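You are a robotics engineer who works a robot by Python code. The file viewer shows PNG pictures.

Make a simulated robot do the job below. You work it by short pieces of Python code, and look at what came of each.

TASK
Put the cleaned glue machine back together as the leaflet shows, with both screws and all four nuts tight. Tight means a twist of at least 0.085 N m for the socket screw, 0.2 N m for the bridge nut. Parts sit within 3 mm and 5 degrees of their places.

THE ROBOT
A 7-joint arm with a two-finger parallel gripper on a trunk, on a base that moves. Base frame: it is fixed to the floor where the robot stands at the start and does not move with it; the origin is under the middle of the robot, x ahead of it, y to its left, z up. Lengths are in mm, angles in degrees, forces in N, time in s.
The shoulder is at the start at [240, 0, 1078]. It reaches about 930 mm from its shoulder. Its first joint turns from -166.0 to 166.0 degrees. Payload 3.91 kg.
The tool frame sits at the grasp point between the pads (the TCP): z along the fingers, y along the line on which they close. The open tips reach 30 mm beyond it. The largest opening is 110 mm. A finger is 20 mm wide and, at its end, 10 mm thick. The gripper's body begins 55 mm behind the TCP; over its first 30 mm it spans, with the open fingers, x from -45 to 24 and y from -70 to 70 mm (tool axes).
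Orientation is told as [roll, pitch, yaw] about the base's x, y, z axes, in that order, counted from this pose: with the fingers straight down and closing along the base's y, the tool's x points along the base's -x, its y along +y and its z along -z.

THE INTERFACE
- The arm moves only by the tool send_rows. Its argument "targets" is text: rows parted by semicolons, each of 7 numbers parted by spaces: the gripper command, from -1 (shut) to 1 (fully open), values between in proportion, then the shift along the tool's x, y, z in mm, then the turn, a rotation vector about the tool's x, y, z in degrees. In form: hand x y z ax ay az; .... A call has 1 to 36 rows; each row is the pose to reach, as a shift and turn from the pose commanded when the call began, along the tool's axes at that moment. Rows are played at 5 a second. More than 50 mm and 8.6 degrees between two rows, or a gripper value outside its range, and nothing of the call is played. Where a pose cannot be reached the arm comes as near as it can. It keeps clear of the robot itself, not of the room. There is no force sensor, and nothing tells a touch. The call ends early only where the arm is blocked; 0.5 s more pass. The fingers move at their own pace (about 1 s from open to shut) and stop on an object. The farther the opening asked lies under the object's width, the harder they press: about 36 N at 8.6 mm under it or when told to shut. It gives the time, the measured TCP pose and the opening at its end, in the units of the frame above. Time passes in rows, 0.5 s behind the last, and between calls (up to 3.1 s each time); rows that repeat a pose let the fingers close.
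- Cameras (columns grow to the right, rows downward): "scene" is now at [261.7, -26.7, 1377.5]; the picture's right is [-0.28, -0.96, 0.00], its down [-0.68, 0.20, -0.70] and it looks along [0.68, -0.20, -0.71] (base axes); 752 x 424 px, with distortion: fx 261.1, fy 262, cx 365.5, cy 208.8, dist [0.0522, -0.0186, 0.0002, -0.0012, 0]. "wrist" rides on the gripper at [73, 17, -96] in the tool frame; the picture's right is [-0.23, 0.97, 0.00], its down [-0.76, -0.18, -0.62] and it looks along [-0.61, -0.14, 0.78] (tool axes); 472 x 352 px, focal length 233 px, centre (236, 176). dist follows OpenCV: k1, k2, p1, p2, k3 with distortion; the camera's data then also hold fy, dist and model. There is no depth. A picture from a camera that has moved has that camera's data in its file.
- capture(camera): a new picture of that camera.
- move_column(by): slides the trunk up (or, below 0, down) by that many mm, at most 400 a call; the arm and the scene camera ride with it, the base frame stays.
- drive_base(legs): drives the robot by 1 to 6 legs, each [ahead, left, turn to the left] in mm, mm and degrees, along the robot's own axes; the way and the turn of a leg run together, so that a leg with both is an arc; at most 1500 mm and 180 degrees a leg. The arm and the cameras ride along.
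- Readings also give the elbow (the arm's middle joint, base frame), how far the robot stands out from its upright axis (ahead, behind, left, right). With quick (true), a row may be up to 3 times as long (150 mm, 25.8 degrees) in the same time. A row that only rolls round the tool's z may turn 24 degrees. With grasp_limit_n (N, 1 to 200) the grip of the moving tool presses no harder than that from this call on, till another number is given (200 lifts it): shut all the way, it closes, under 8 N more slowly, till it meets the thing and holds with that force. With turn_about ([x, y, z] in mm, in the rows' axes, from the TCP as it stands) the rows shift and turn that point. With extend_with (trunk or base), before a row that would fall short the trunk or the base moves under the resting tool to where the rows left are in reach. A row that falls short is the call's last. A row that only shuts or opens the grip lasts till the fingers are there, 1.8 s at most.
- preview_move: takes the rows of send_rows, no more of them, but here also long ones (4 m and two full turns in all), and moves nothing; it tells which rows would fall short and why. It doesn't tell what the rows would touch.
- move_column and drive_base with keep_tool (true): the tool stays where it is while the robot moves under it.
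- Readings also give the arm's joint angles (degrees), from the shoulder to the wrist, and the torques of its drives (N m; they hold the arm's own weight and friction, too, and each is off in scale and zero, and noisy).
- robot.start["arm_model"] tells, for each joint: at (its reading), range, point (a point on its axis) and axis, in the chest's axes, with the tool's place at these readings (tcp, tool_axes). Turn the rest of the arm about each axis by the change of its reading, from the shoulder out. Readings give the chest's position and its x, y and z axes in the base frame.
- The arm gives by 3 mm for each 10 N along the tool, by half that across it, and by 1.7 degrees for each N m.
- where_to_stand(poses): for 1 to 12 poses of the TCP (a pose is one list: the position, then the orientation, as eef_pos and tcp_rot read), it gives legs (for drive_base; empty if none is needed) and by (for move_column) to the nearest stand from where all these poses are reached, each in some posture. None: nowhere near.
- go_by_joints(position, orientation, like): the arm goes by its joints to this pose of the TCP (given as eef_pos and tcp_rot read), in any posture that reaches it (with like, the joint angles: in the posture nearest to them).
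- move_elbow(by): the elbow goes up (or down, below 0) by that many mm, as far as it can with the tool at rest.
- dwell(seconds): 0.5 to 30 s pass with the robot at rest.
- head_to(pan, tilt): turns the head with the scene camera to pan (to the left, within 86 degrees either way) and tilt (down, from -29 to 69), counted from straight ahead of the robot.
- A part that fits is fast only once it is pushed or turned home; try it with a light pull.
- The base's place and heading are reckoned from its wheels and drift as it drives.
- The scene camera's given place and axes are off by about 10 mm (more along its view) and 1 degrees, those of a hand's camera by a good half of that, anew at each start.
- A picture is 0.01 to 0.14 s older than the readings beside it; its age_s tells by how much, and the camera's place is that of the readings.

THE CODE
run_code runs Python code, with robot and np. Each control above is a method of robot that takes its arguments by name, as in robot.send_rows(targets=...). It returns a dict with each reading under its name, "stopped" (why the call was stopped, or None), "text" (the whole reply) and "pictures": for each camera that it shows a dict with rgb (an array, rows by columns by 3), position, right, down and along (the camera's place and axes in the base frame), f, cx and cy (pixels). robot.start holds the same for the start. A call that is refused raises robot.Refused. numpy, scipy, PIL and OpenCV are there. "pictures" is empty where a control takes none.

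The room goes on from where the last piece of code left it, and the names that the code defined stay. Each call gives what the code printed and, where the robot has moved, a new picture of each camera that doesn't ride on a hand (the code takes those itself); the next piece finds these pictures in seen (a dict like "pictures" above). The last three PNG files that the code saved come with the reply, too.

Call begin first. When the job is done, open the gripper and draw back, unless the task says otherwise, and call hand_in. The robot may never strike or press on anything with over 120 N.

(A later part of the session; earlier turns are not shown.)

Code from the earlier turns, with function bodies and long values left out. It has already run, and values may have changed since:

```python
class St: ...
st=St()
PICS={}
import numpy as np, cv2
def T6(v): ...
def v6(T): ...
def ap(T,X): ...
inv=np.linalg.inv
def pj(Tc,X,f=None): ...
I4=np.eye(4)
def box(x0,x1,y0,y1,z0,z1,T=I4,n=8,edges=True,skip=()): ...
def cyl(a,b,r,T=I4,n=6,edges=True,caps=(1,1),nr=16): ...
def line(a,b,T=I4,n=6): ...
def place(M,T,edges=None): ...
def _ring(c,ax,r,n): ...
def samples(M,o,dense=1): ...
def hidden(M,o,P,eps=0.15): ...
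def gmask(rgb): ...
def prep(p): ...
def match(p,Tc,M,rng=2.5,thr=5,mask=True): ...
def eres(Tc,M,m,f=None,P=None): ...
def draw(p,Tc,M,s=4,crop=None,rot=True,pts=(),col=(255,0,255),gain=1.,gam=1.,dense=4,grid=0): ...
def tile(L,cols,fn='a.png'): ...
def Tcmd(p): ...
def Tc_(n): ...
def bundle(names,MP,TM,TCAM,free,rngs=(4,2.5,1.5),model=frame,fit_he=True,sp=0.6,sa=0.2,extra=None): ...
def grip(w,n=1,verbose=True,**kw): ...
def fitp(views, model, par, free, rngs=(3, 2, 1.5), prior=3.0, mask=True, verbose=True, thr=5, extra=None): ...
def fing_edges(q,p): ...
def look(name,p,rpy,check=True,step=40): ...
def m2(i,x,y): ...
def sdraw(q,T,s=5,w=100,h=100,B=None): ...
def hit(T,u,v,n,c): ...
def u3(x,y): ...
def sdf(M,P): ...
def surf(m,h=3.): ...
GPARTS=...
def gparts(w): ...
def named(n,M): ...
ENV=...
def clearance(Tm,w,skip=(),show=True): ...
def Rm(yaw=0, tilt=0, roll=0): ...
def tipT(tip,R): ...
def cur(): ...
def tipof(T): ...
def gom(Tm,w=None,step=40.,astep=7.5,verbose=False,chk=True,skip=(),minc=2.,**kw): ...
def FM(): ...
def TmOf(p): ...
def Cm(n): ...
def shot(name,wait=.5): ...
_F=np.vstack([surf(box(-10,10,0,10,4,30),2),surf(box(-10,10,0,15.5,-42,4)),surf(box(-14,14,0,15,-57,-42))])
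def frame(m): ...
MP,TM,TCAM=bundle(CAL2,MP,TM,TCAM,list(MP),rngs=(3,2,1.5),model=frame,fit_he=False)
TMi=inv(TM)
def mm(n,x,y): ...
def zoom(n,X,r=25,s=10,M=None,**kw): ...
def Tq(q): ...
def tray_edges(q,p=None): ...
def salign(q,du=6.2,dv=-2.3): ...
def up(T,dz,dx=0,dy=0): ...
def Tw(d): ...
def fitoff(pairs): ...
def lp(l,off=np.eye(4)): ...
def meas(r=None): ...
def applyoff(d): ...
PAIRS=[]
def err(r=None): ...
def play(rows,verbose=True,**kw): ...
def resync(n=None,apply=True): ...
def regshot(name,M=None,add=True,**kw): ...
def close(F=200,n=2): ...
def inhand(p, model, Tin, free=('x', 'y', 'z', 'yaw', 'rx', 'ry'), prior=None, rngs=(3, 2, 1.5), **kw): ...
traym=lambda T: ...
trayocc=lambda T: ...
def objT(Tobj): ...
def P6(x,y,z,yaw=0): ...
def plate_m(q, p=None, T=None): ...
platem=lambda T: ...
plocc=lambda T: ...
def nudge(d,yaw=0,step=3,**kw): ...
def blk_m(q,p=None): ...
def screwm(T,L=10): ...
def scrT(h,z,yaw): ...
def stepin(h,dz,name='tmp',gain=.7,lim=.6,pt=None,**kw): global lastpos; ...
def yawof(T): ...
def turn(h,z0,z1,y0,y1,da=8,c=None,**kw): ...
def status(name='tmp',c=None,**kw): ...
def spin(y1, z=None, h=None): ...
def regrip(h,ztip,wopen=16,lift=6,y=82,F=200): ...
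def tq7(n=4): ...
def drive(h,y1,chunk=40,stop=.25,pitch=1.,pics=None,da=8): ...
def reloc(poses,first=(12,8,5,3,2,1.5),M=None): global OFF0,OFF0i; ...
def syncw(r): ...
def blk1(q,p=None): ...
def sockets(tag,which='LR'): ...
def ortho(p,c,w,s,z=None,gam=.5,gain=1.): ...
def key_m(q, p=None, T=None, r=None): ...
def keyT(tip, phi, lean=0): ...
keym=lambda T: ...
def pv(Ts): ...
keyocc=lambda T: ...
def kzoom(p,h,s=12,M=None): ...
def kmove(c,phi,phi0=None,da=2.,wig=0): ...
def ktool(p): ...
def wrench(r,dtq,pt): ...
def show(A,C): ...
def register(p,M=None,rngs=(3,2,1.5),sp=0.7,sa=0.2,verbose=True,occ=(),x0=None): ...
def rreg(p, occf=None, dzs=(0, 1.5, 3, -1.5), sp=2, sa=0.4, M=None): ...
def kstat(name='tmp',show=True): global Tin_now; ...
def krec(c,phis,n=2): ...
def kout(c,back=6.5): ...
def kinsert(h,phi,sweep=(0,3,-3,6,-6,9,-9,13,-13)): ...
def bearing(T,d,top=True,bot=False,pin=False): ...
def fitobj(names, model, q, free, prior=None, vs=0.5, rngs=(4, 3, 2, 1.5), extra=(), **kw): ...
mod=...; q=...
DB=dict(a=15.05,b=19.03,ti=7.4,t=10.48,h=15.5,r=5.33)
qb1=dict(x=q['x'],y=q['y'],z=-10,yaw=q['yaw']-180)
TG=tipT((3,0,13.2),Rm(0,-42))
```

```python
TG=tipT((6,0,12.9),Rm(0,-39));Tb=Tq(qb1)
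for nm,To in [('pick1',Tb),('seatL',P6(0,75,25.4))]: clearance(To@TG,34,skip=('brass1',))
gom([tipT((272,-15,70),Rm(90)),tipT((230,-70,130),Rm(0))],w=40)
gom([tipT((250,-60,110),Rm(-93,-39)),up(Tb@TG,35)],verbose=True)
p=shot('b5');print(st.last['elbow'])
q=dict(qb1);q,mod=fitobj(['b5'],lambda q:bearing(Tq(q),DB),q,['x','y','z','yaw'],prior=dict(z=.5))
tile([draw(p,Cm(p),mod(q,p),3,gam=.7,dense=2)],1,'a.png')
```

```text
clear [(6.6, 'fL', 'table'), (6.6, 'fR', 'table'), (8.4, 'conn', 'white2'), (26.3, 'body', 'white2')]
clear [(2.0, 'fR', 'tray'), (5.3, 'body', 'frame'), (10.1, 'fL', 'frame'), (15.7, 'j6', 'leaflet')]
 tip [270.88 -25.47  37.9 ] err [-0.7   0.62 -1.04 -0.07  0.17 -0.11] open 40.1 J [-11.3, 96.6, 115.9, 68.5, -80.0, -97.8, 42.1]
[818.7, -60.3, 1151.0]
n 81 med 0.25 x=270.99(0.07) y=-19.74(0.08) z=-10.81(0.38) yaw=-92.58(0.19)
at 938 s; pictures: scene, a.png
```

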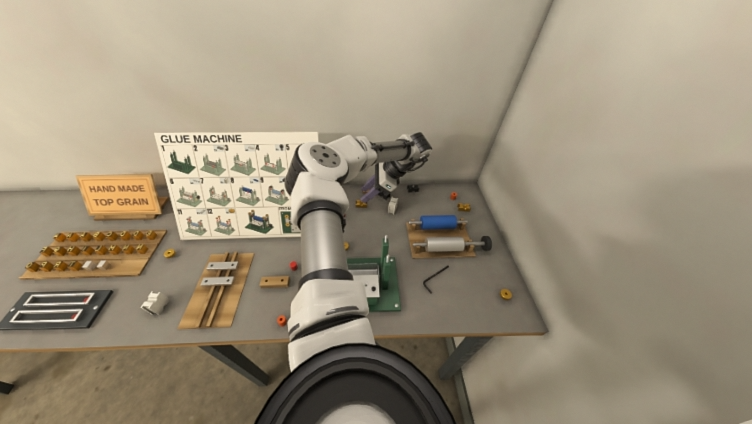

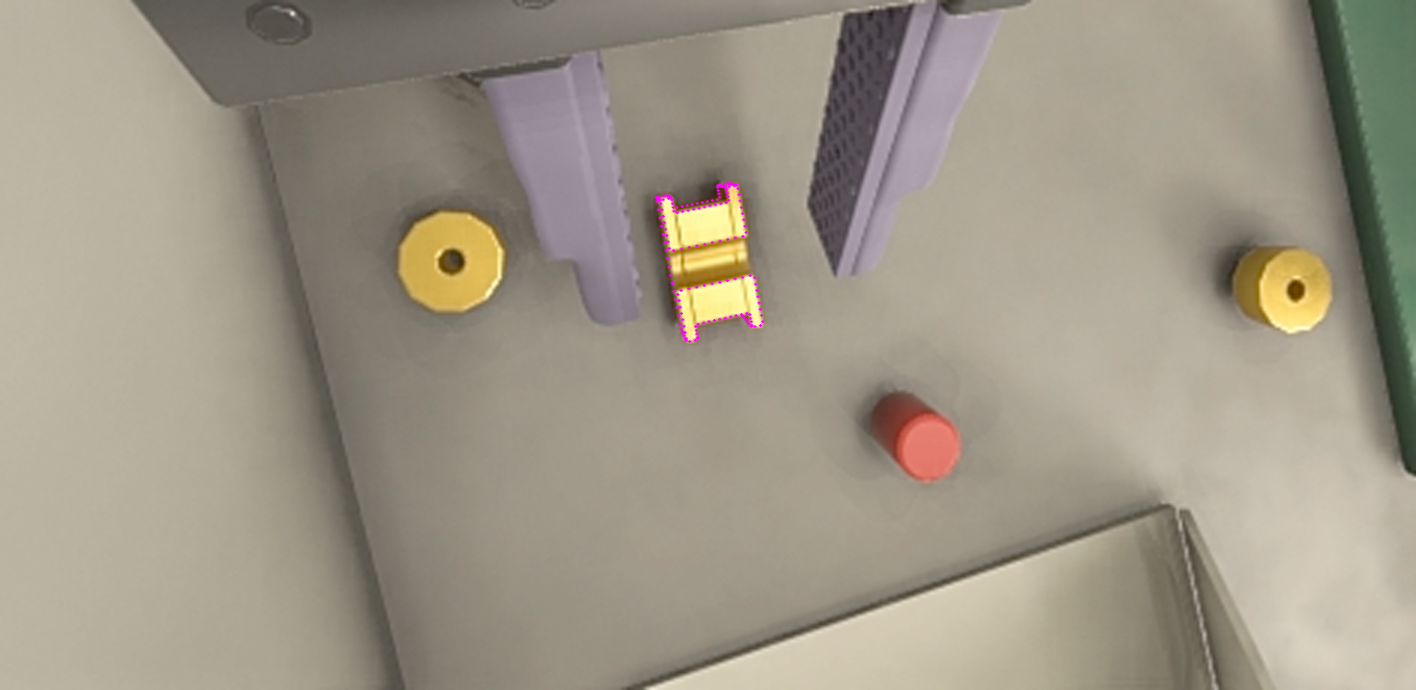

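```python
Tb=P6(q['x'],q['y'],-10.3,-92.9)
gom(up(Tb@TG,10),step=10,skip=('brass1',));gom(Tb@TG,step=4,skip=('brass1',));p=shot('b6');print(err(),st.last['joint torques'])
q2,mod=fitobj(['b6'],lambda q:bearing(Tq(q),DB),q,['x','y','z','yaw'],prior=dict(z=.5))
a0=zoom('b6',Tb[:3,3]+[0,0,10],(70,50),6,M=mod(q2,p),gam=.8,dense=2)
assert abs(q2['x']-q['x'])<1.5 and abs(q2['y']-q['y'])<1.5
close();p=shot('b7')
del ENV['brass1']
gom(up(cur(),8),step=3);gom(up(cur(),40),step=15);p=shot('b8')
Tin=inv(Tb@TG)@Tq(q2);mb=lambda T:bearing(T,DB)
Tin=inhand(p,mb,Tin,prior=dict(x=1,y=.5,z=.7,yaw=.3,rx=.3,ry=1));print(v6(TG@Tin),st.last['opening'])
u,v=pj(TCAM,ap(Tin,[0,0,10]))
tile([a0,draw(p,TCAM,mb(Tin),6,(u-70,v-50,u+70,v+50),gam=.8,dense=2)],2,'a.png')
```

```text
[-0.33 -0.76  0.86 -0.08  0.17  0.08] [-0.77, 17.0, -7.52, -1.98, 0.54, -0.77, 0.05]
n 75 med 0.24 x=271.02(0.06) y=-19.04(0.08) z=-11.41(0.32) yaw=-92.92(0.16)
closed 20.3 err [-0.33 -0.76  0.96 -0.08  0.17  0.08]
n 61 med 0.21 x=0.06(0.12) y=-0.27(0.09) z=-0.33(0.36) yaw=-0.03(0.17) rx=-0.23(0.26) ry=-0.43(0.43)
[-0.64 -0.27 -1.43 -0.23 -0.43 -0.05] 19.6
at 944 s; pictures: scene, a.png
```

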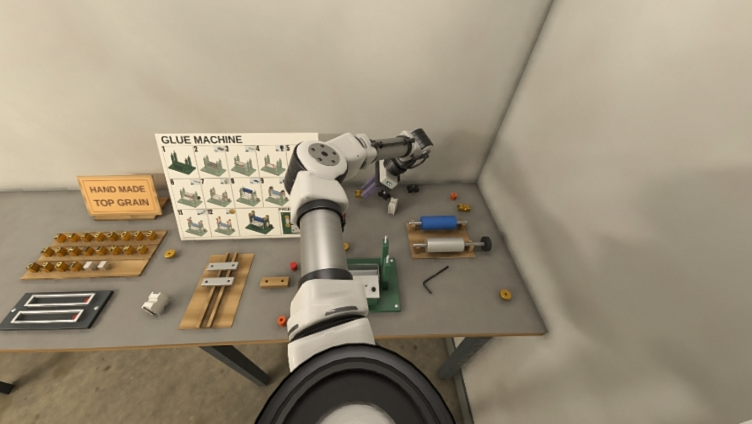

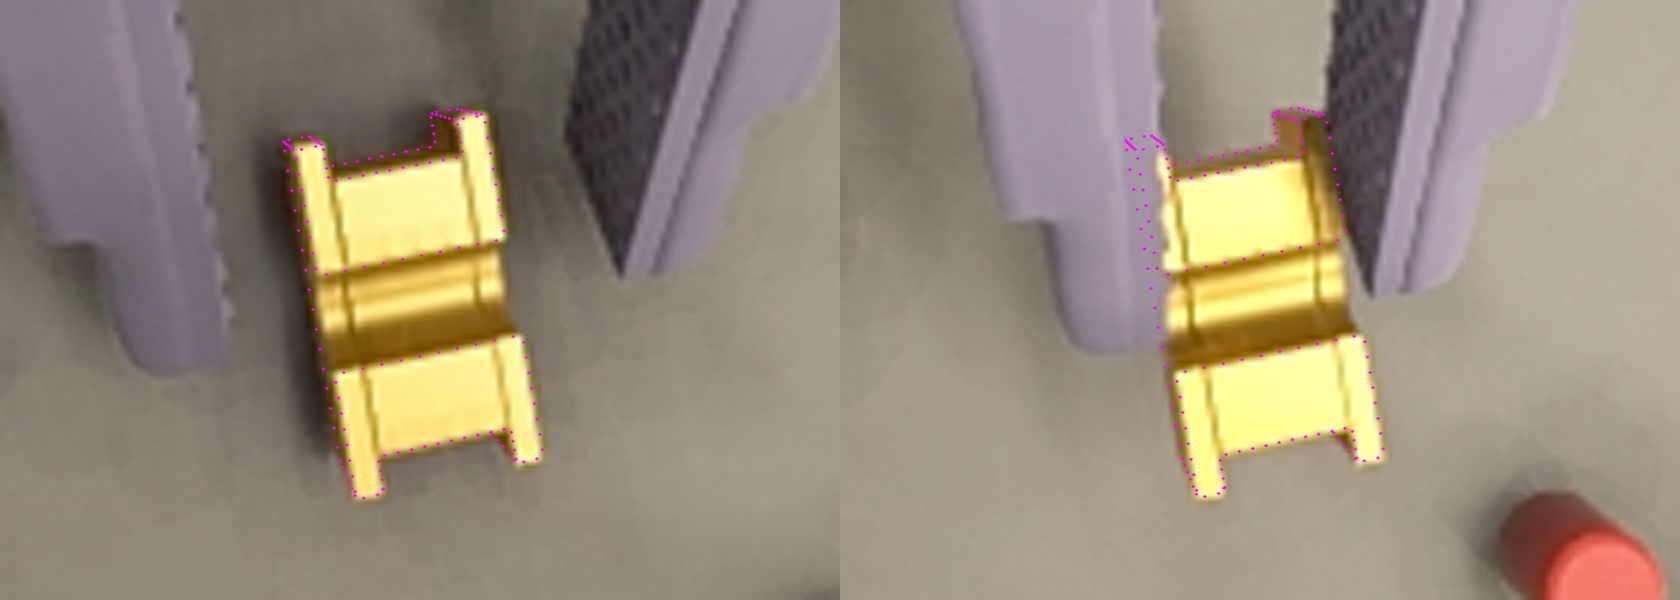

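```python
Tin=inv(TG)@T6([-.64,-.2,-1.0,0,0,0])
Tin=inhand(PICS['b8'],mb,Tin,free=('x','y','z'),prior=dict(x=1,y=.5,z=.3));print(v6(TG@Tin))
gom([objT(P6(250,-30,170,-93)),objT(P6(100,20,175,-30)),objT(P6(0,75,165,0))],verbose=True);print(st.last['elbow'])
gom(objT(P6(0,75,126,0)),step=15)
def look(name,model,add=False,sp=1.5,sa=.4,refit=('x','y','z'),vb=True):
    # register the hand to the machine with the held part masking it, and refit the part in the hand
    global Tin,lastT
    p=shot(name);occ=place(model(cur()@Tin),I4,edges=False);occ=[m for m in occ if m['k'] in('box','cyl')]
    register(p,occ=occ,sp=sp,sa=sa,verbose=False)
    if add: PAIRS.append((Tcmd(p),TM@p['Tm'],.45,.12))
    Ti=Tin
    if refit:
        env=[m for m in place(FM(),inv(p['Tm']),edges=False) if m['k'] in('box','cyl')]
        Ti=inhand(p,lambda T:model(T)+env,Tin,free=refit,prior=dict(x=.7,y=.5,z=.3,yaw=.5,rx=.5,ry=1),verbose=False)
    p['Ti']=Ti;lastT=p['Tm']@Ti
    if vb: print('obj',v6(lastT),'cmd',v6(cur()@Tin)[:3],'slip',v6(inv(Tin)@Ti),'tq',st.last['joint torques'][:6])
    return p
p=look('b9',mb)
tile([draw(p,Cm(p),FM()+mb(lastT),3,gam=.7,dense=2),zoom('b9',(0,75,125),(50,45),7,gam=.7)],1,'a.png')
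```

```text
n 62 med 0.21 x=-0.02(0.07) y=0.03(0.06) z=-0.11(0.24)
[-0.66 -0.17 -1.11  0.   -0.    0.  ]
 tip [  6.66  75.17 179.01] err [-1.08  0.21 -0.53  0.06 -0.04 -0.1 ] open 19.6 J [-54.3, 115.1, 104.7, 102.3, -135.2, -103.8, -35.5]
[680.6, 145.5, 1271.1]
obj [ -0.31  74.99 125.64   0.06   0.23   0.19] cmd [ -0.  75. 126.] slip [ 0.26  0.12  0.04  0.   -0.    0.  ] tq [-0.64, 13.04, -8.89, -1.96, -0.77, -0.92]
at 950 s; pictures: scene, a.png
```

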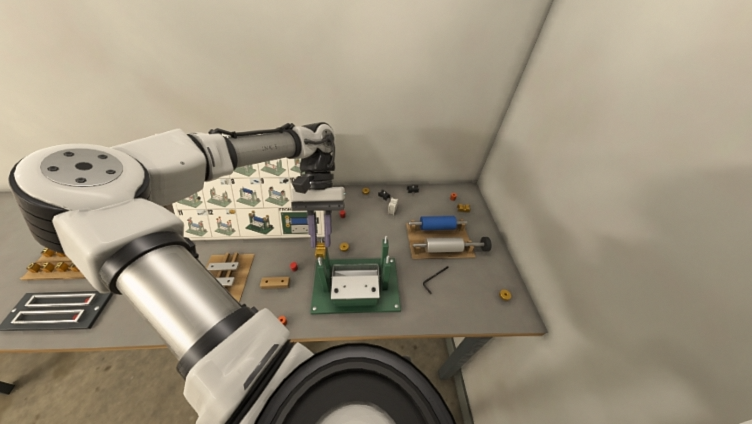

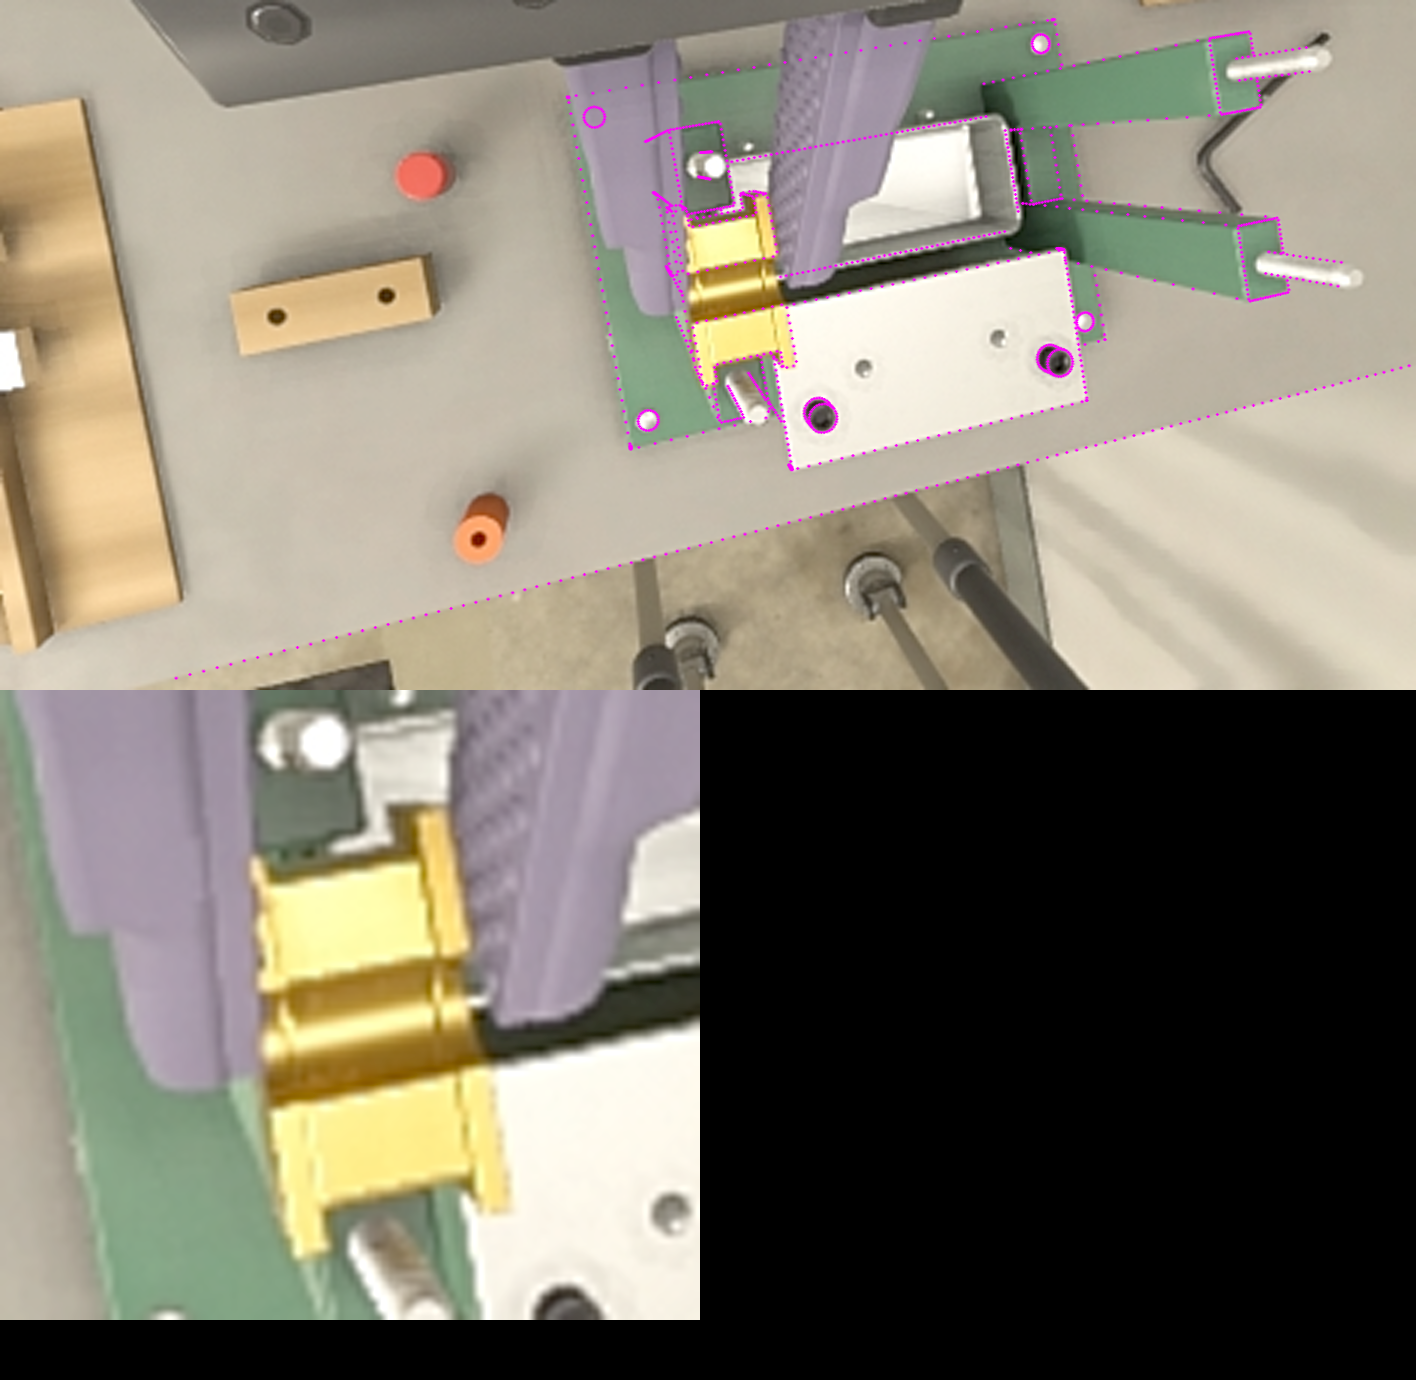

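```python
def feed(h,zs,model,gain=.7,lim=.6,tol=.9,name='tmp',step=3,skip=(),**kw):
    # lower the held part through the heights zs, correcting sideways from the pictures; stop on contact
    off=lastT[2,3]-(cur()@Tin)[2,3]
    for z in zs:
        d=np.clip((np.array(h)-lastT[:2,3])*gain,-lim,lim)
        nudge([d[0],d[1],z-off-(cur()@Tin)[2,3]],step=step,minc=.3,skip=skip);p=look(name,model,**kw)
        o=lastT[2,3]-(cur()@Tin)[2,3]
        if o-off>tol: print('CONTACT?',o-off);break
        off=.5*(off+o) if o<off+.4 else off
    return p
p=feed((0,75),[122,120,118.5,117,114,108],mb,name='b10',refit=('x','y','z','ry'))
tile([zoom('b10',lastT[:3,3]+[0,0,12],(50,45),7,gam=.8),zoom('b10',lastT[:3,3]+[0,0,12],(50,45),7,M=FM()+mb(lastT),gam=.8,dense=2)],2,'a.png')
```

```text
obj [ -0.14  74.99 122.77   0.06  -0.73   0.19] cmd [  0.22  75.01 122.36] slip [ 0.44  0.1  -0.01  0.   -0.97  0.  ] tq [-0.34, 13.1, -8.91, -2.21, -0.79, -0.91]
obj [ -0.04  74.98 120.67   0.08  -0.81   0.17] cmd [  0.32  75.01 120.36] slip [ 0.47  0.08  0.02  0.   -1.05  0.  ] tq [-0.58, 12.86, -8.79, -2.22, -0.84, -0.93]
obj [  0.82  75.11 119.07   0.07  -0.81   0.2 ] cmd [  0.35  75.03 118.86] slip [ 0.46  0.14  0.    0.   -1.01  0.  ] tq [-0.66, 12.79, -8.98, -1.8, -0.79, -0.96]
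obj [ -0.16  75.16 117.94   0.1   -0.54   0.17] cmd [ -0.23  74.95 117.36] slip [ 0.39  0.15 -0.04  0.   -0.73  0.  ] tq [-0.4, 12.75, -9.05, -1.86, -0.76, -0.91]
CONTACT? 0.935918992254301
at 954 s; pictures: scene, a.png
```

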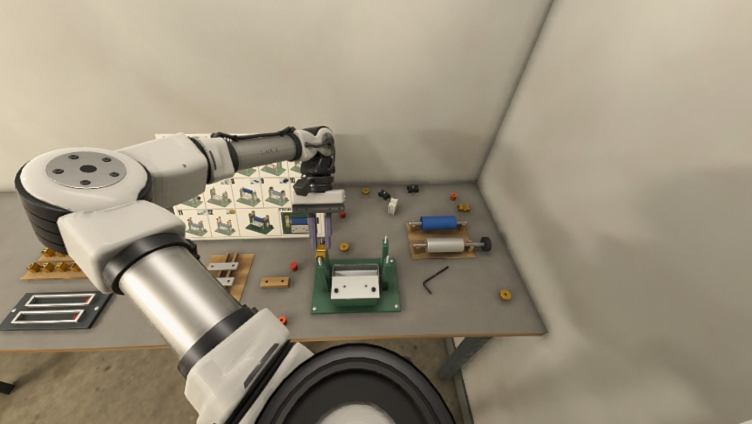

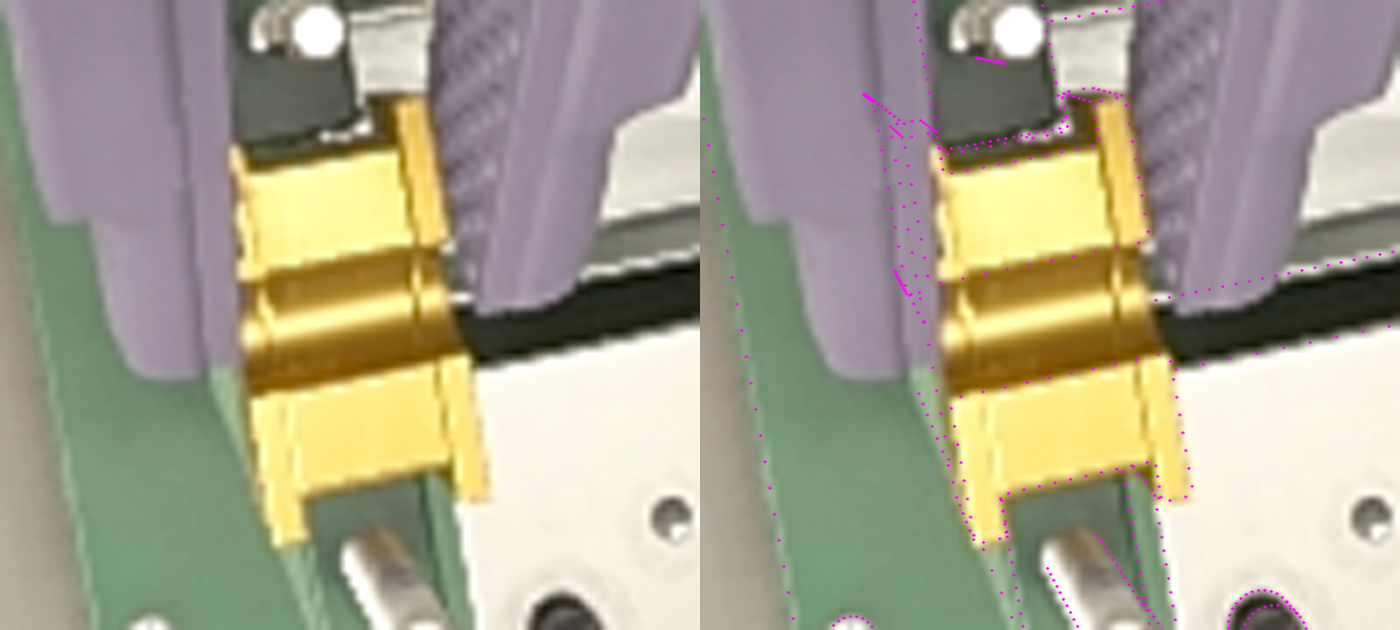

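```python
p=feed((0,75),[115,111,104,90],mb,name='b10',gain=.4,refit=('x','y','z','ry'),tol=1.2)
tile([zoom('b10',lastT[:3,3]+[0,0,12],(50,45),7,gam=.8),zoom('b10',lastT[:3,3]+[0,0,12],(50,45),7,M=FM()+mb(lastT),gam=.8,dense=2)],2,'a.png')
```

```text
obj [  0.15  75.03 114.8    0.09  -1.55   0.18] cmd [ -0.16  74.89 114.43] slip [ 0.68  0.14  0.09  0.   -1.74  0.  ] tq [-0.59, 13.17, -8.93, -1.67, -0.72, -0.98]
obj [ -0.27  75.02 110.76   0.07  -0.66   0.18] cmd [ -0.22  74.87 110.53] slip [ 0.43  0.15  0.02  0.   -0.86  0.  ] tq [-0.67, 13.3, -9.08, -1.94, -0.77, -0.93]
obj [ -0.6   74.6  103.74   0.11  -0.21   0.19] cmd [ -0.12  74.87 103.65] slip [ 0.26  0.15  0.04  0.   -0.39  0.  ] tq [-0.85, 13.11, -9.07, -1.55, -0.78, -0.88]
obj [-0.46 74.63 89.88  0.03  0.49  0.19] cmd [ 0.12 75.03 89.78] slip [0.38 0.22 0.14 0.   0.18 0.  ] tq [-0.35, 13.18, -8.99, -1.42, -0.9, -0.93]
at 960 s; pictures: scene, a.png
```

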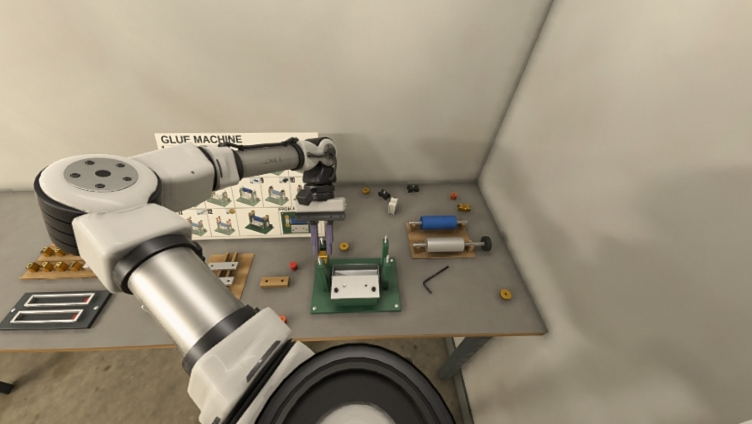

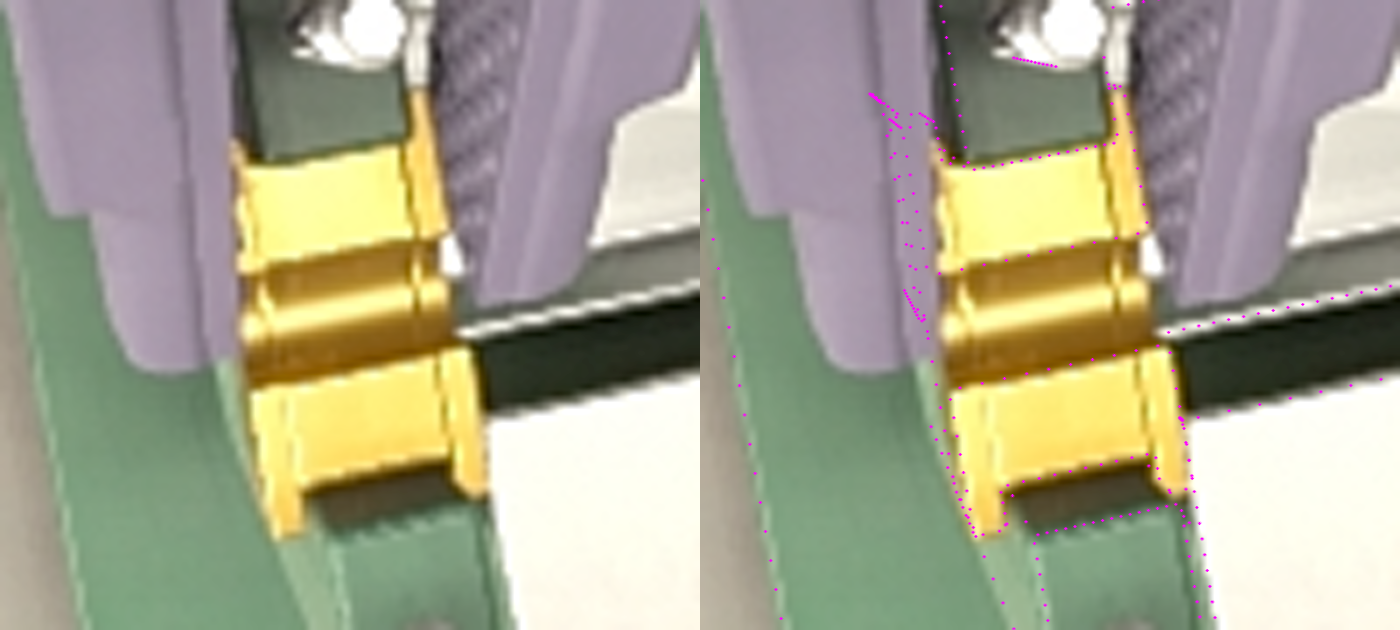

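```python
def armclear():
    e=ap(TMi,st.last['elbow']);w=ap(cur(),[0,0,-205]);P=e+np.linspace(0,1,20)[:,None]*(w-e)
    M=[m for k,v in ENV.items() for m in v];D,I=sdf(M,P);j=D.argmin();print('elbow',e,'forearm axis to',M[I[j]]['name'],D[j].round(0))
armclear()
p=feed((0,75),[70,50],mb,name='b10',gain=.4,refit=('x','y','z','ry'),tol=1.2,step=4);armclear()
p=feed((0,75),[36,29],mb,name='b10',gain=.4,refit=('x','y','z','ry'),tol=1.2,step=3);armclear()
tile([draw(p,Cm(p),FM()+mb(lastT),3,gam=.7,dense=2)],1,'a.png')
```

```text
elbow [-127.21  259.39  417.2 ] forearm axis to leaflet 121.0
obj [-0.02 74.75 70.33  0.11  0.18  0.16] cmd [ 0.31 75.17 69.9 ] slip [ 0.38  0.26 -0.02  0.   -0.07  0.  ] tq [-0.79, 13.07, -9.19, -1.43, -0.84, -0.92]
obj [ 0.33 75.23 50.98  0.17  0.27  0.09] cmd [ 0.31 75.27 49.73] slip [ 0.36  0.3  -0.    0.   -0.07  0.  ] tq [-0.42, 13.4, -8.95, -1.21, -0.76, -0.94]
elbow [-117.19  262.49  395.37] forearm axis to leaflet 102.0
obj [-0.13 75.25 34.71 -0.02 -0.31  0.33] cmd [ 0.18 75.18 34.76] slip [ 0.39  0.28 -0.08  0.   -0.62  0.  ] tq [-1.3, 14.05, -8.7, -0.96, -0.22, -1.26]
obj [-0.07 75.25 29.09  0.12 -0.32  0.18] cmd [ 0.23 75.08 28.4 ] slip [ 0.43  0.27 -0.04  0.   -0.66  0.  ] tq [-0.44, 14.05, -9.07, -0.79, -0.74, -0.94]
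elbow [-110.6   259.91  379.95] forearm axis to leaflet 88.0
at 967 s; pictures: scene, a.png
```

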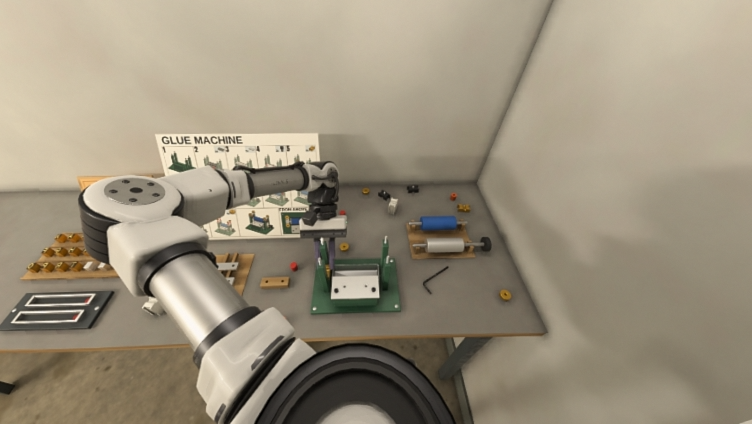

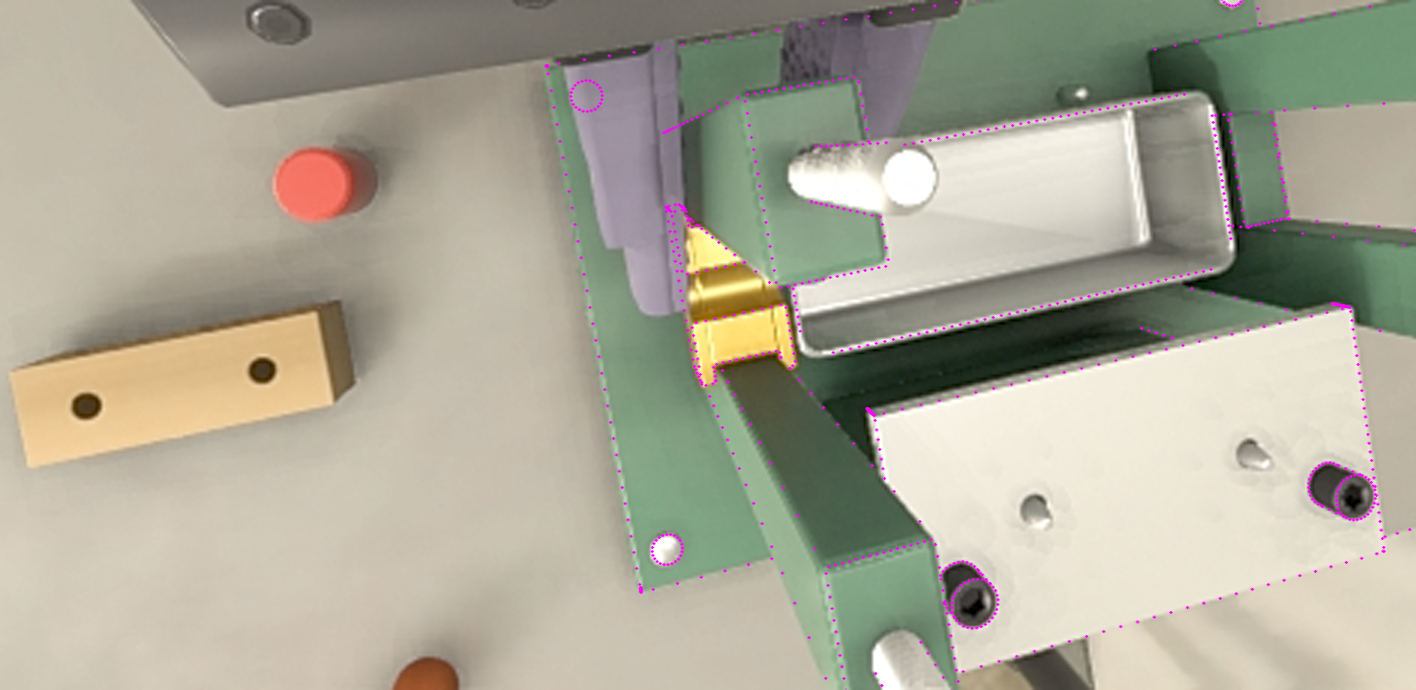

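```python
p=feed((0,75),[27,25.5],mb,name='b10',gain=.3,refit=('x','y','z','ry'),tol=1.2,step=2)
grip(30,2);p=regshot('b11',add=False,sp=1.5)
occ=lambda: [m for m in place(FM(),I4,edges=False) if m['k'] in('box','cyl')]
qq,mod=fitobj(['b11'],lambda q:bearing(Tq(q),DB),dict(x=0,y=75,z=25.4,yaw=0),['x','y','z','yaw'],extra=occ(),rngs=(2,1.5))
gom(up(cur(),15,3),step=5,minc=1);gom(up(cur(),125),step=20);p=regshot('b12')
qq,mod=fitobj(['b12'],lambda q:bearing(Tq(q),DB),dict(x=0,y=75,z=25.4,yaw=0),['x','y','z','yaw'],extra=occ(),rngs=(2,1.5))
tile([zoom(n,(0,75,40),(50,45),7,M=FM()+mb(P6(0,75,25.4)),gam=.8,dense=2) for n in('b11','b12')],2,'a.png')
```

```text
obj [-0.38 74.9  26.69  0.08 -0.38  0.24] cmd [ 0.25 75.01 26.31] slip [ 0.39  0.25 -0.07  0.   -0.66  0.  ] tq [-0.29, 13.21, -8.55, -1.01, -0.73, -0.9]
obj [-0.3  74.99 25.49  0.08 -0.5   0.24] cmd [ 0.37 75.03 24.96] slip [ 0.44  0.26 -0.05  0.   -0.8   0.  ] tq [-0.49, 14.03, -8.87, -1.12, -0.81, -0.97]
open 29.6 err [-1.39  1.8   0.09]
reg n 358 med 0.32 dtip [-1.07 -0.29  0.51] drot [0.08 0.29 0.25] sd [0.04 0.04 0.09]
n 50 med 0.25 x=-0.52(0.16) y=74.94(0.09) z=24.05(0.58) yaw=-0.45(0.20)
reg n 583 med 0.23 dtip [-0.1  -0.89  0.02] drot [0.22 0.18 0.04] sd [0.15 0.11 0.16]
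n 20 med 0.15 x=0.16(0.37) y=74.96(0.35) z=25.08(2.36) yaw=-1.18(0.95)
at 974 s; pictures: scene, a.png
```

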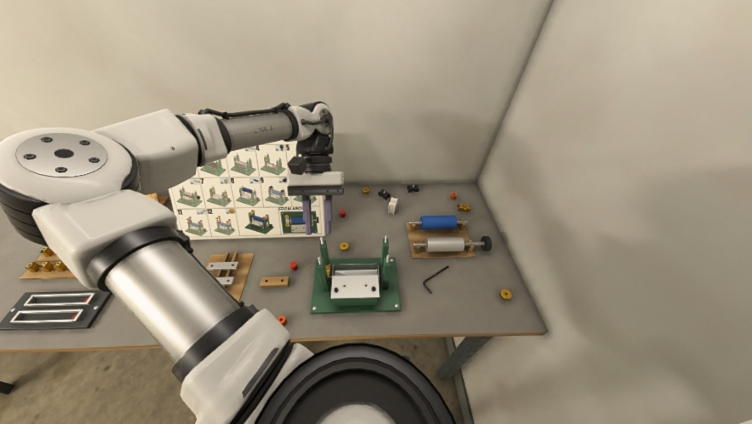

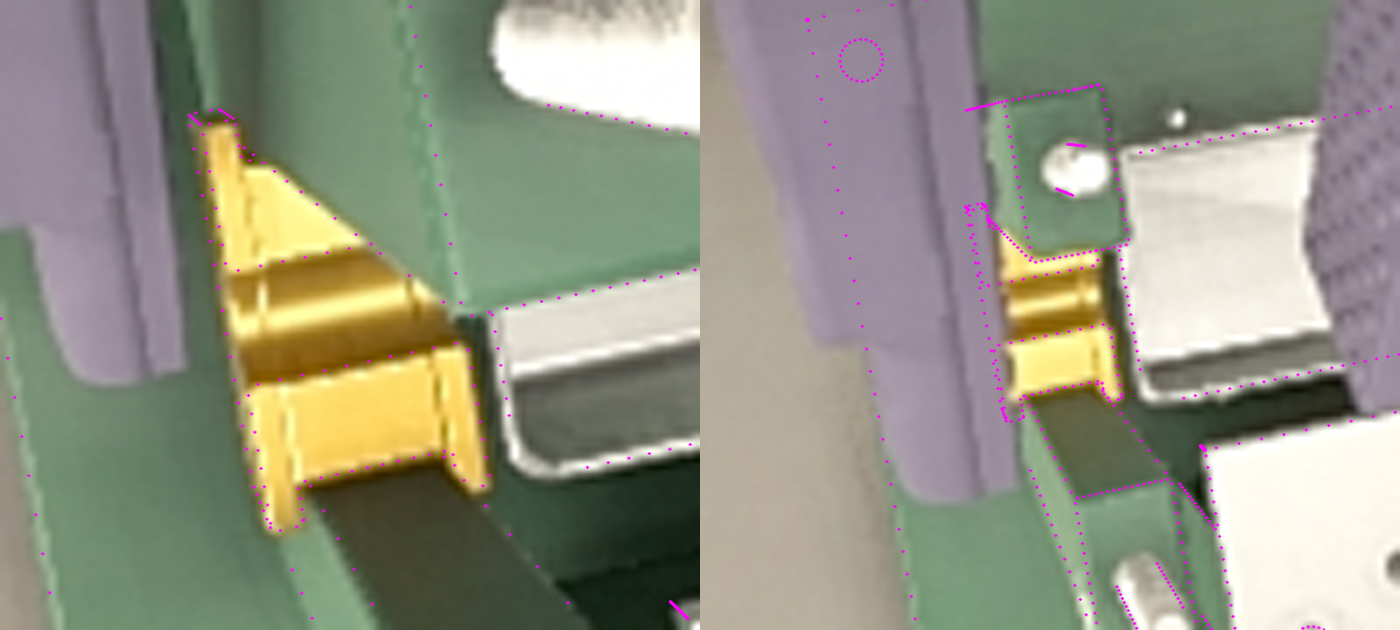

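```python
ENV['brassL']=named('brassL',[box(-19,19,64.5,85.5,25,41)])
ENV['orange2']=named('orange2',[cyl((296,-334,-10),(296,-334,12),10)])
ENV['cradle']=named('cradle',[box(50,200,-345,-155,-10,24)])
Tb=P6(247,-358,-10,90)
gom([tipT((60,40,190),Rm(0,-25)),tipT((200,-250,150),Rm(45,-20)),up(Tb@TG,70)],w=44,verbose=True);armclear()
p=shot('b13')
tile([draw(p,Cm(p),mb(Tb),3,gam=.7,dense=2,grid=20)],1,'a.png')
```

```text
tip [ 247.  -352.    72.9] err [-0.93 -2.09 -0.17 -0.09  0.02  0.1 ] open 44.2 J [-11.4, 95.4, 107.6, 71.8, -132.0, -46.4, -127.9]
elbow [ 12.27  58.37 340.04] forearm axis to wallB 131.0
at 979 s; pictures: scene, a.png
```

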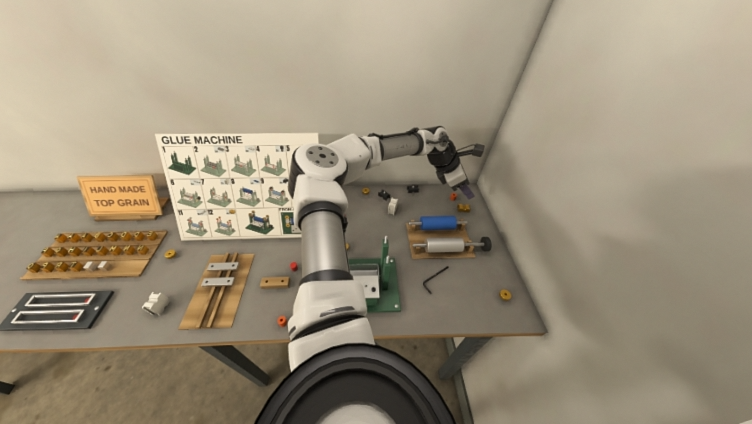

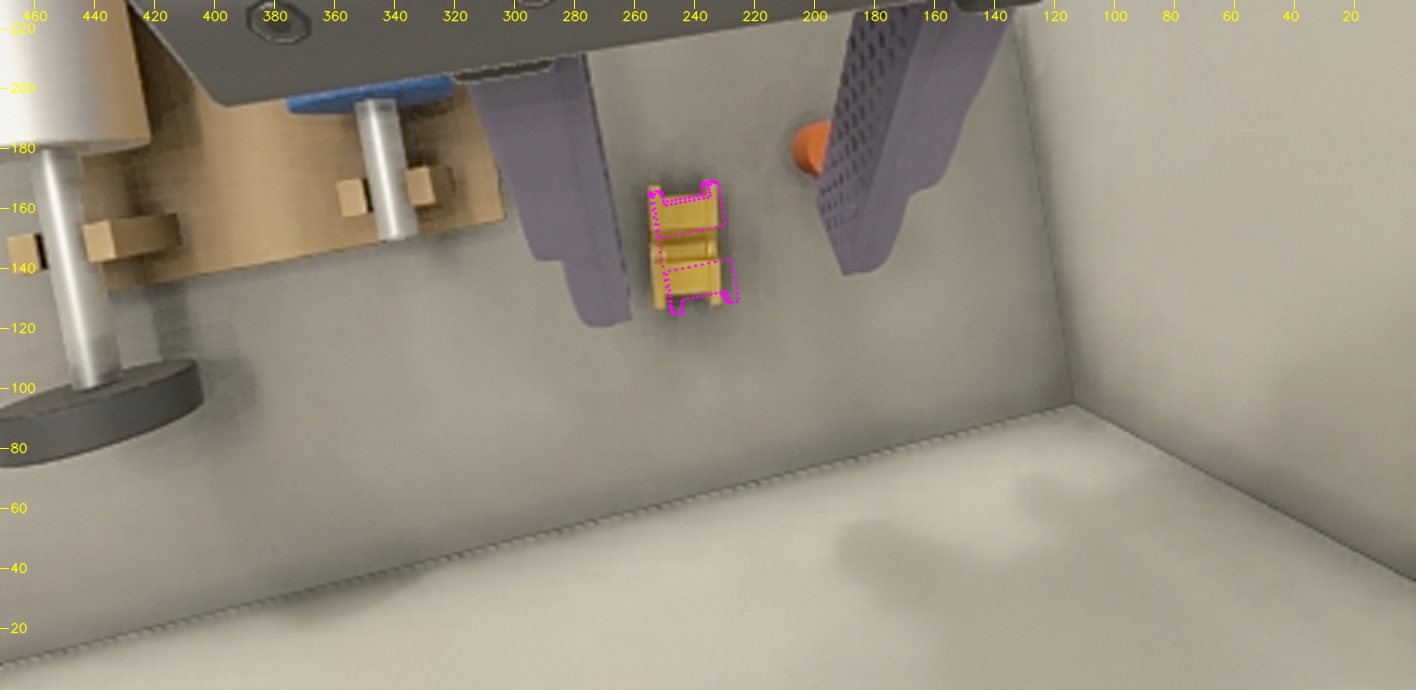

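```python
def refit(n,q,model,free=('x','y','z','yaw'),prior=None,rngs=(4,3,2,1.5),**kw):
    return fitobj([n],lambda q:model(Tq(q)),q,list(free),prior=prior or dict(z=.3,yaw=5),rngs=rngs,**kw)[0]
q=refit('b13',dict(x=244.5,y=-357,z=-10,yaw=80),mb)
Tb=P6(q['x'],q['y'],-10,q['yaw']);clearance(Tb@TG,36)
gom(up(Tb@TG,25),w=36,step=15);shot('b14');q=refit('b14',q,mb);a0=zoom('b14',Tb[:3,3]+[0,0,10],(70,50),6,M=mb(Tq(q)),gam=.8,dense=2)
Tb=P6(q['x'],q['y'],-10.6,q['yaw']);gom(up(Tb@TG,8),step=10);gom(Tb@TG,step=4);shot('b15');q2=refit('b15',q,mb,prior=dict(z=1));print(err(),st.last['joint torques'])
tile([a0,zoom('b15',Tb[:3,3]+[0,0,10],(70,50),6,M=mb(Tq(q2)),gam=.8,dense=2)],2,'a.png')
```

```text
n 81 med 0.23 x=244.08(0.07) y=-356.50(0.07) z=-10.13(0.28) yaw=82.80(0.22)
clear [(6.6, 'fL', 'table'), (6.6, 'fR', 'table'), (23.0, 'body', 'blue'), (41.9, 'conn', 'cradle')]
n 80 med 0.25 x=245.01(0.06) y=-356.54(0.07) z=-10.22(0.26) yaw=82.90(0.19)
n 75 med 0.18 x=244.79(0.06) y=-356.81(0.09) z=-10.37(0.37) yaw=82.90(0.16)
[-1.47  0.05  0.76 -0.16  0.1   0.04] [-0.34, 17.3, -9.64, -0.66, -0.8, 0.37, 0.05]
at 983 s; pictures: scene, a.png
```

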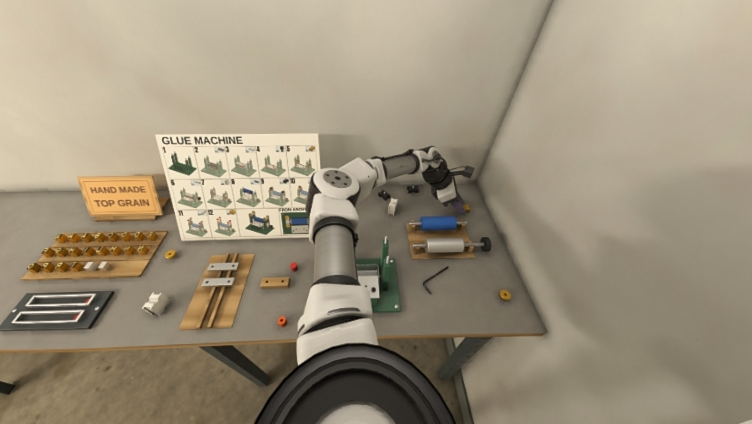

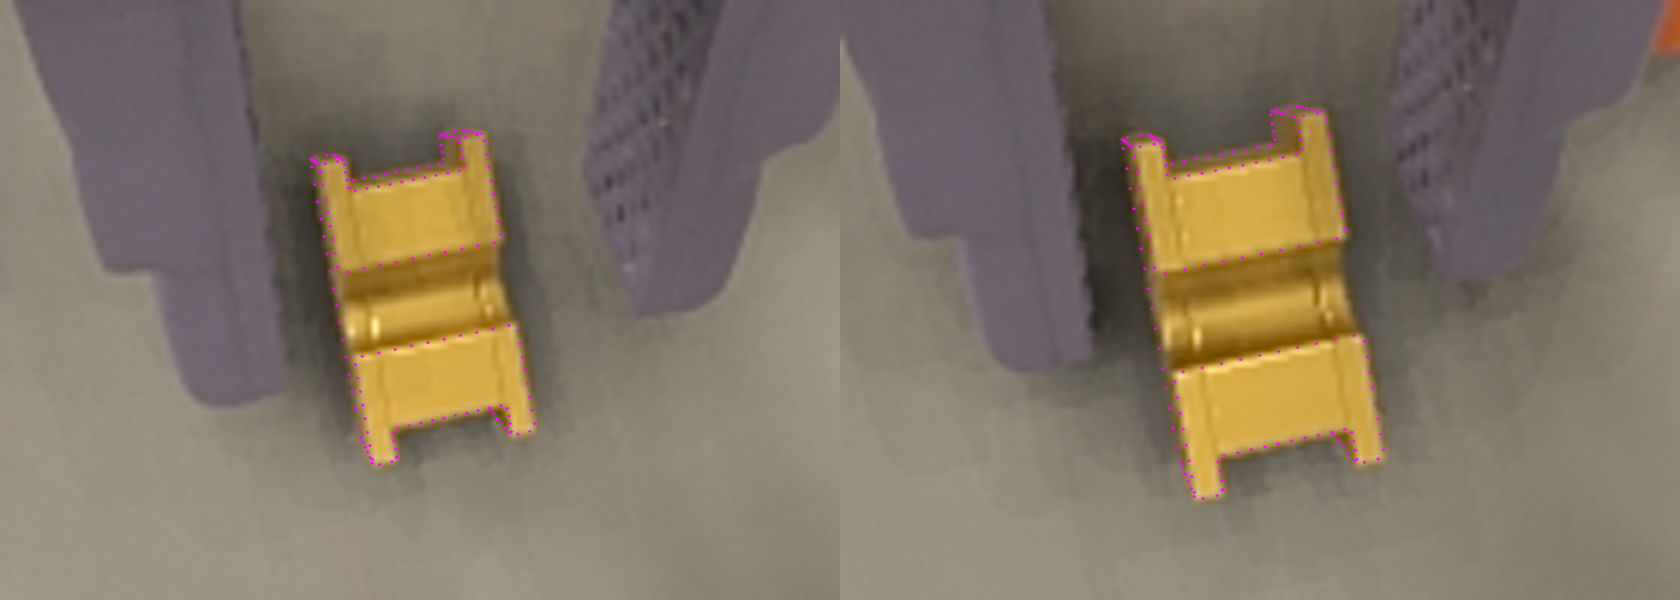

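```python
close();gom(up(cur(),8),step=3);gom(up(cur(),50),step=15);p=shot('b16')
Tin=inv(TG)@T6([-.3,0,-.4,0,0,0])
Tin=inhand(p,mb,Tin,free=('x','y','z'),prior=dict(x=1,y=.5,z=.4));print(v6(TG@Tin),st.last['opening'])
u,v=pj(TCAM,ap(Tin,[0,0,10]));a0=draw(p,TCAM,mb(Tin),6,(u-50,v-50,u+50,v+50),gam=.8,dense=2)
assert st.last['opening']>18
gom([objT(P6(230,-300,170,75)),objT(P6(80,-140,175,20)),objT(P6(0,-75,165,0))],verbose=True);armclear()
gom(objT(P6(0,-75,126,0)),step=15);p=look('b17',mb,refit=('x','y','z','ry'))
tile([a0,zoom('b17',lastT[:3,3]+[0,0,12],(50,50),6,M=FM()+mb(lastT),gam=.8,dense=2)],2,'a.png')
```

```text
closed 19.8 err [-1.51  0.05  0.86 -0.16  0.1  -0.06]
n 59 med 0.22 x=-0.06(0.09) y=-0.04(0.07) z=-0.07(0.31)
[-0.36 -0.04 -0.47  0.   -0.    0.  ] 19.9
 tip [  6.36 -74.96 178.37] err [-1.71  0.   -1.24 -0.09  0.26  0.13] open 19.9 J [-39.8, 101.0, 92.0, 103.0, -134.2, -105.9, -61.7]
elbow [-65.26 213.88 381.71] forearm axis to leaflet 211.0
obj [ -0.89 -75.39 125.7   -0.04  -0.5    0.22] cmd [  0. -75. 126.] slip [ 0.05  0.04 -0.19  0.   -0.69  0.  ] tq [-0.63, 12.74, -10.07, -0.5, -1.13, -0.57]
at 992 s; pictures: scene, a.png
```

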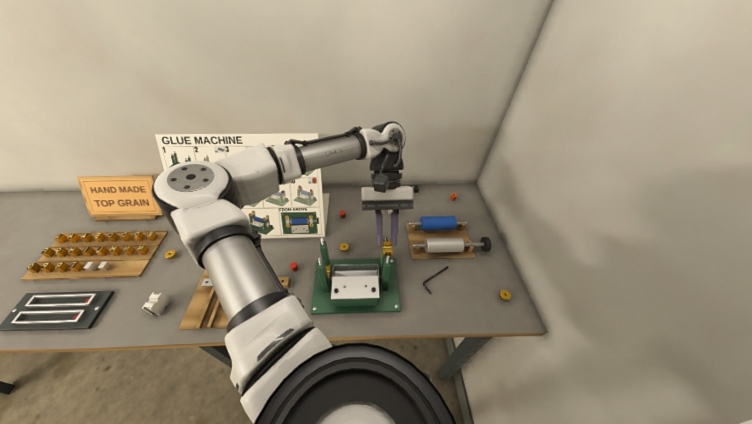

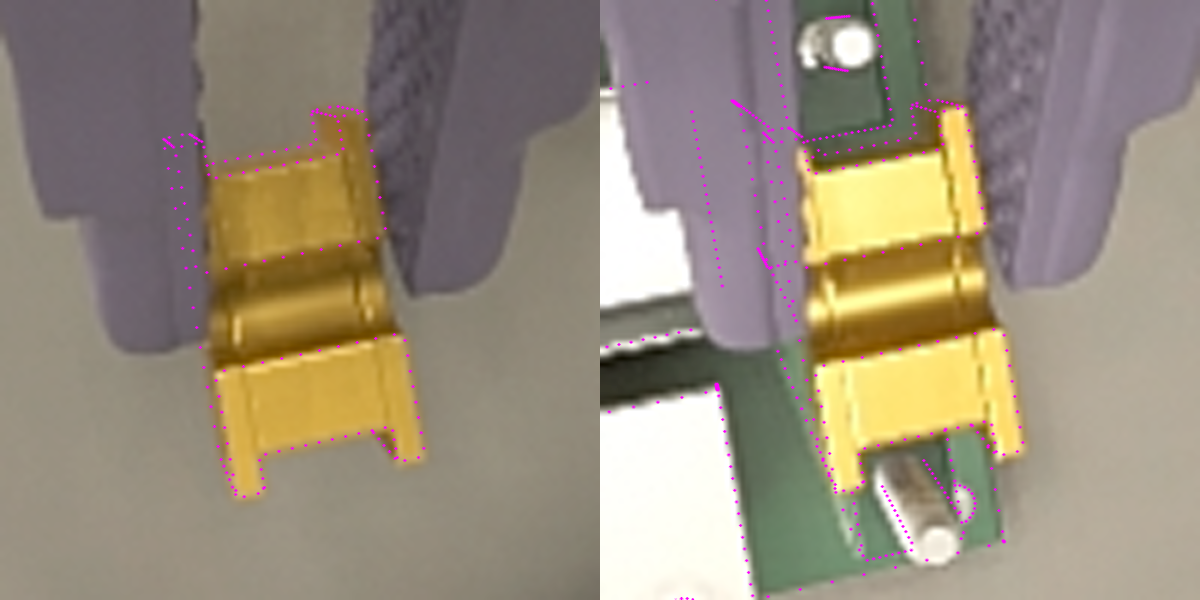

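```python
p=feed((0,-75),[123,121.5],mb,name='b18',gain=.7,refit=('x','y','z','ry'),tol=1.4)
p=feed((0,-75),[119.5,118,116,112,104,90],mb,name='b18',gain=.4,refit=('x','y','z','ry'),tol=1.2)
tile([zoom('b18',lastT[:3,3]+[0,0,12],(50,45),7,gam=.8),zoom('b18',lastT[:3,3]+[0,0,12],(50,45),7,M=FM()+mb(lastT),gam=.8,dense=2)],2,'a.png')
```

```text
obj [ -0.21 -74.36 123.03  -0.05  -0.28   0.28] cmd [  0.6  -74.72 123.3 ] slip [ 0.06  0.03 -0.1   0.   -0.55  0.  ] tq [-0.51, 12.82, -10.05, -0.77, -1.09, -0.55]
obj [  0.94 -74.35 121.74  -0.09  -1.45   0.23] cmd [  0.75 -75.17 121.79] slip [ 0.42  0.06  0.11  0.   -1.63  0.  ] tq [-0.39, 12.95, -10.22, -0.47, -1.09, -0.54]
obj [ -0.14 -75.31 119.09  -0.07  -1.28   0.26] cmd [  0.37 -75.43 119.55] slip [ 0.34  0.04 -0.05  0.   -1.52  0.  ] tq [-0.28, 12.75, -9.97, -0.63, -1.1, -0.57]
obj [  0.52 -75.36 117.89  -0.08  -0.87   0.23] cmd [  0.42 -75.3  118.25] slip [ 0.2   0.02 -0.11  0.   -1.04  0.  ] tq [-0.22, 12.97, -10.25, -0.48, -1.1, -0.59]
obj [  0.3  -75.17 116.67  -0.03  -1.62   0.23] cmd [  0.21 -75.16 116.31] slip [ 0.46  0.07  0.07  0.   -1.81  0.  ] tq [-0.42, 12.71, -10.15, -0.63, -0.99, -0.26]
obj [ -0.24 -75.03 112.33  -0.02  -0.74   0.22] cmd [  0.09 -75.09 112.31] slip [ 0.2   0.04 -0.1   0.   -0.9   0.  ] tq [-0.46, 12.91, -10.21, -0.5, -1.18, -0.55]
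obj [ -0.32 -75.02 104.49  -0.04  -0.37   0.26] cmd [  0.19 -75.08 104.14] slip [ 0.07  0.05 -0.17  0.   -0.55  0.  ] tq [-0.48, 12.37, -9.55, -0.5, -0.98, -0.51]
obj [ -0.17 -74.82  90.25  -0.11  -0.21   0.28] cmd [  0.32 -75.07  90.14] slip [ 0.23  0.11 -0.03  0.   -0.43  0.  ] tq [-0.6, 13.24, -10.4, -0.13, -1.13, -0.56]
at 1002 s; pictures: scene, a.png
```

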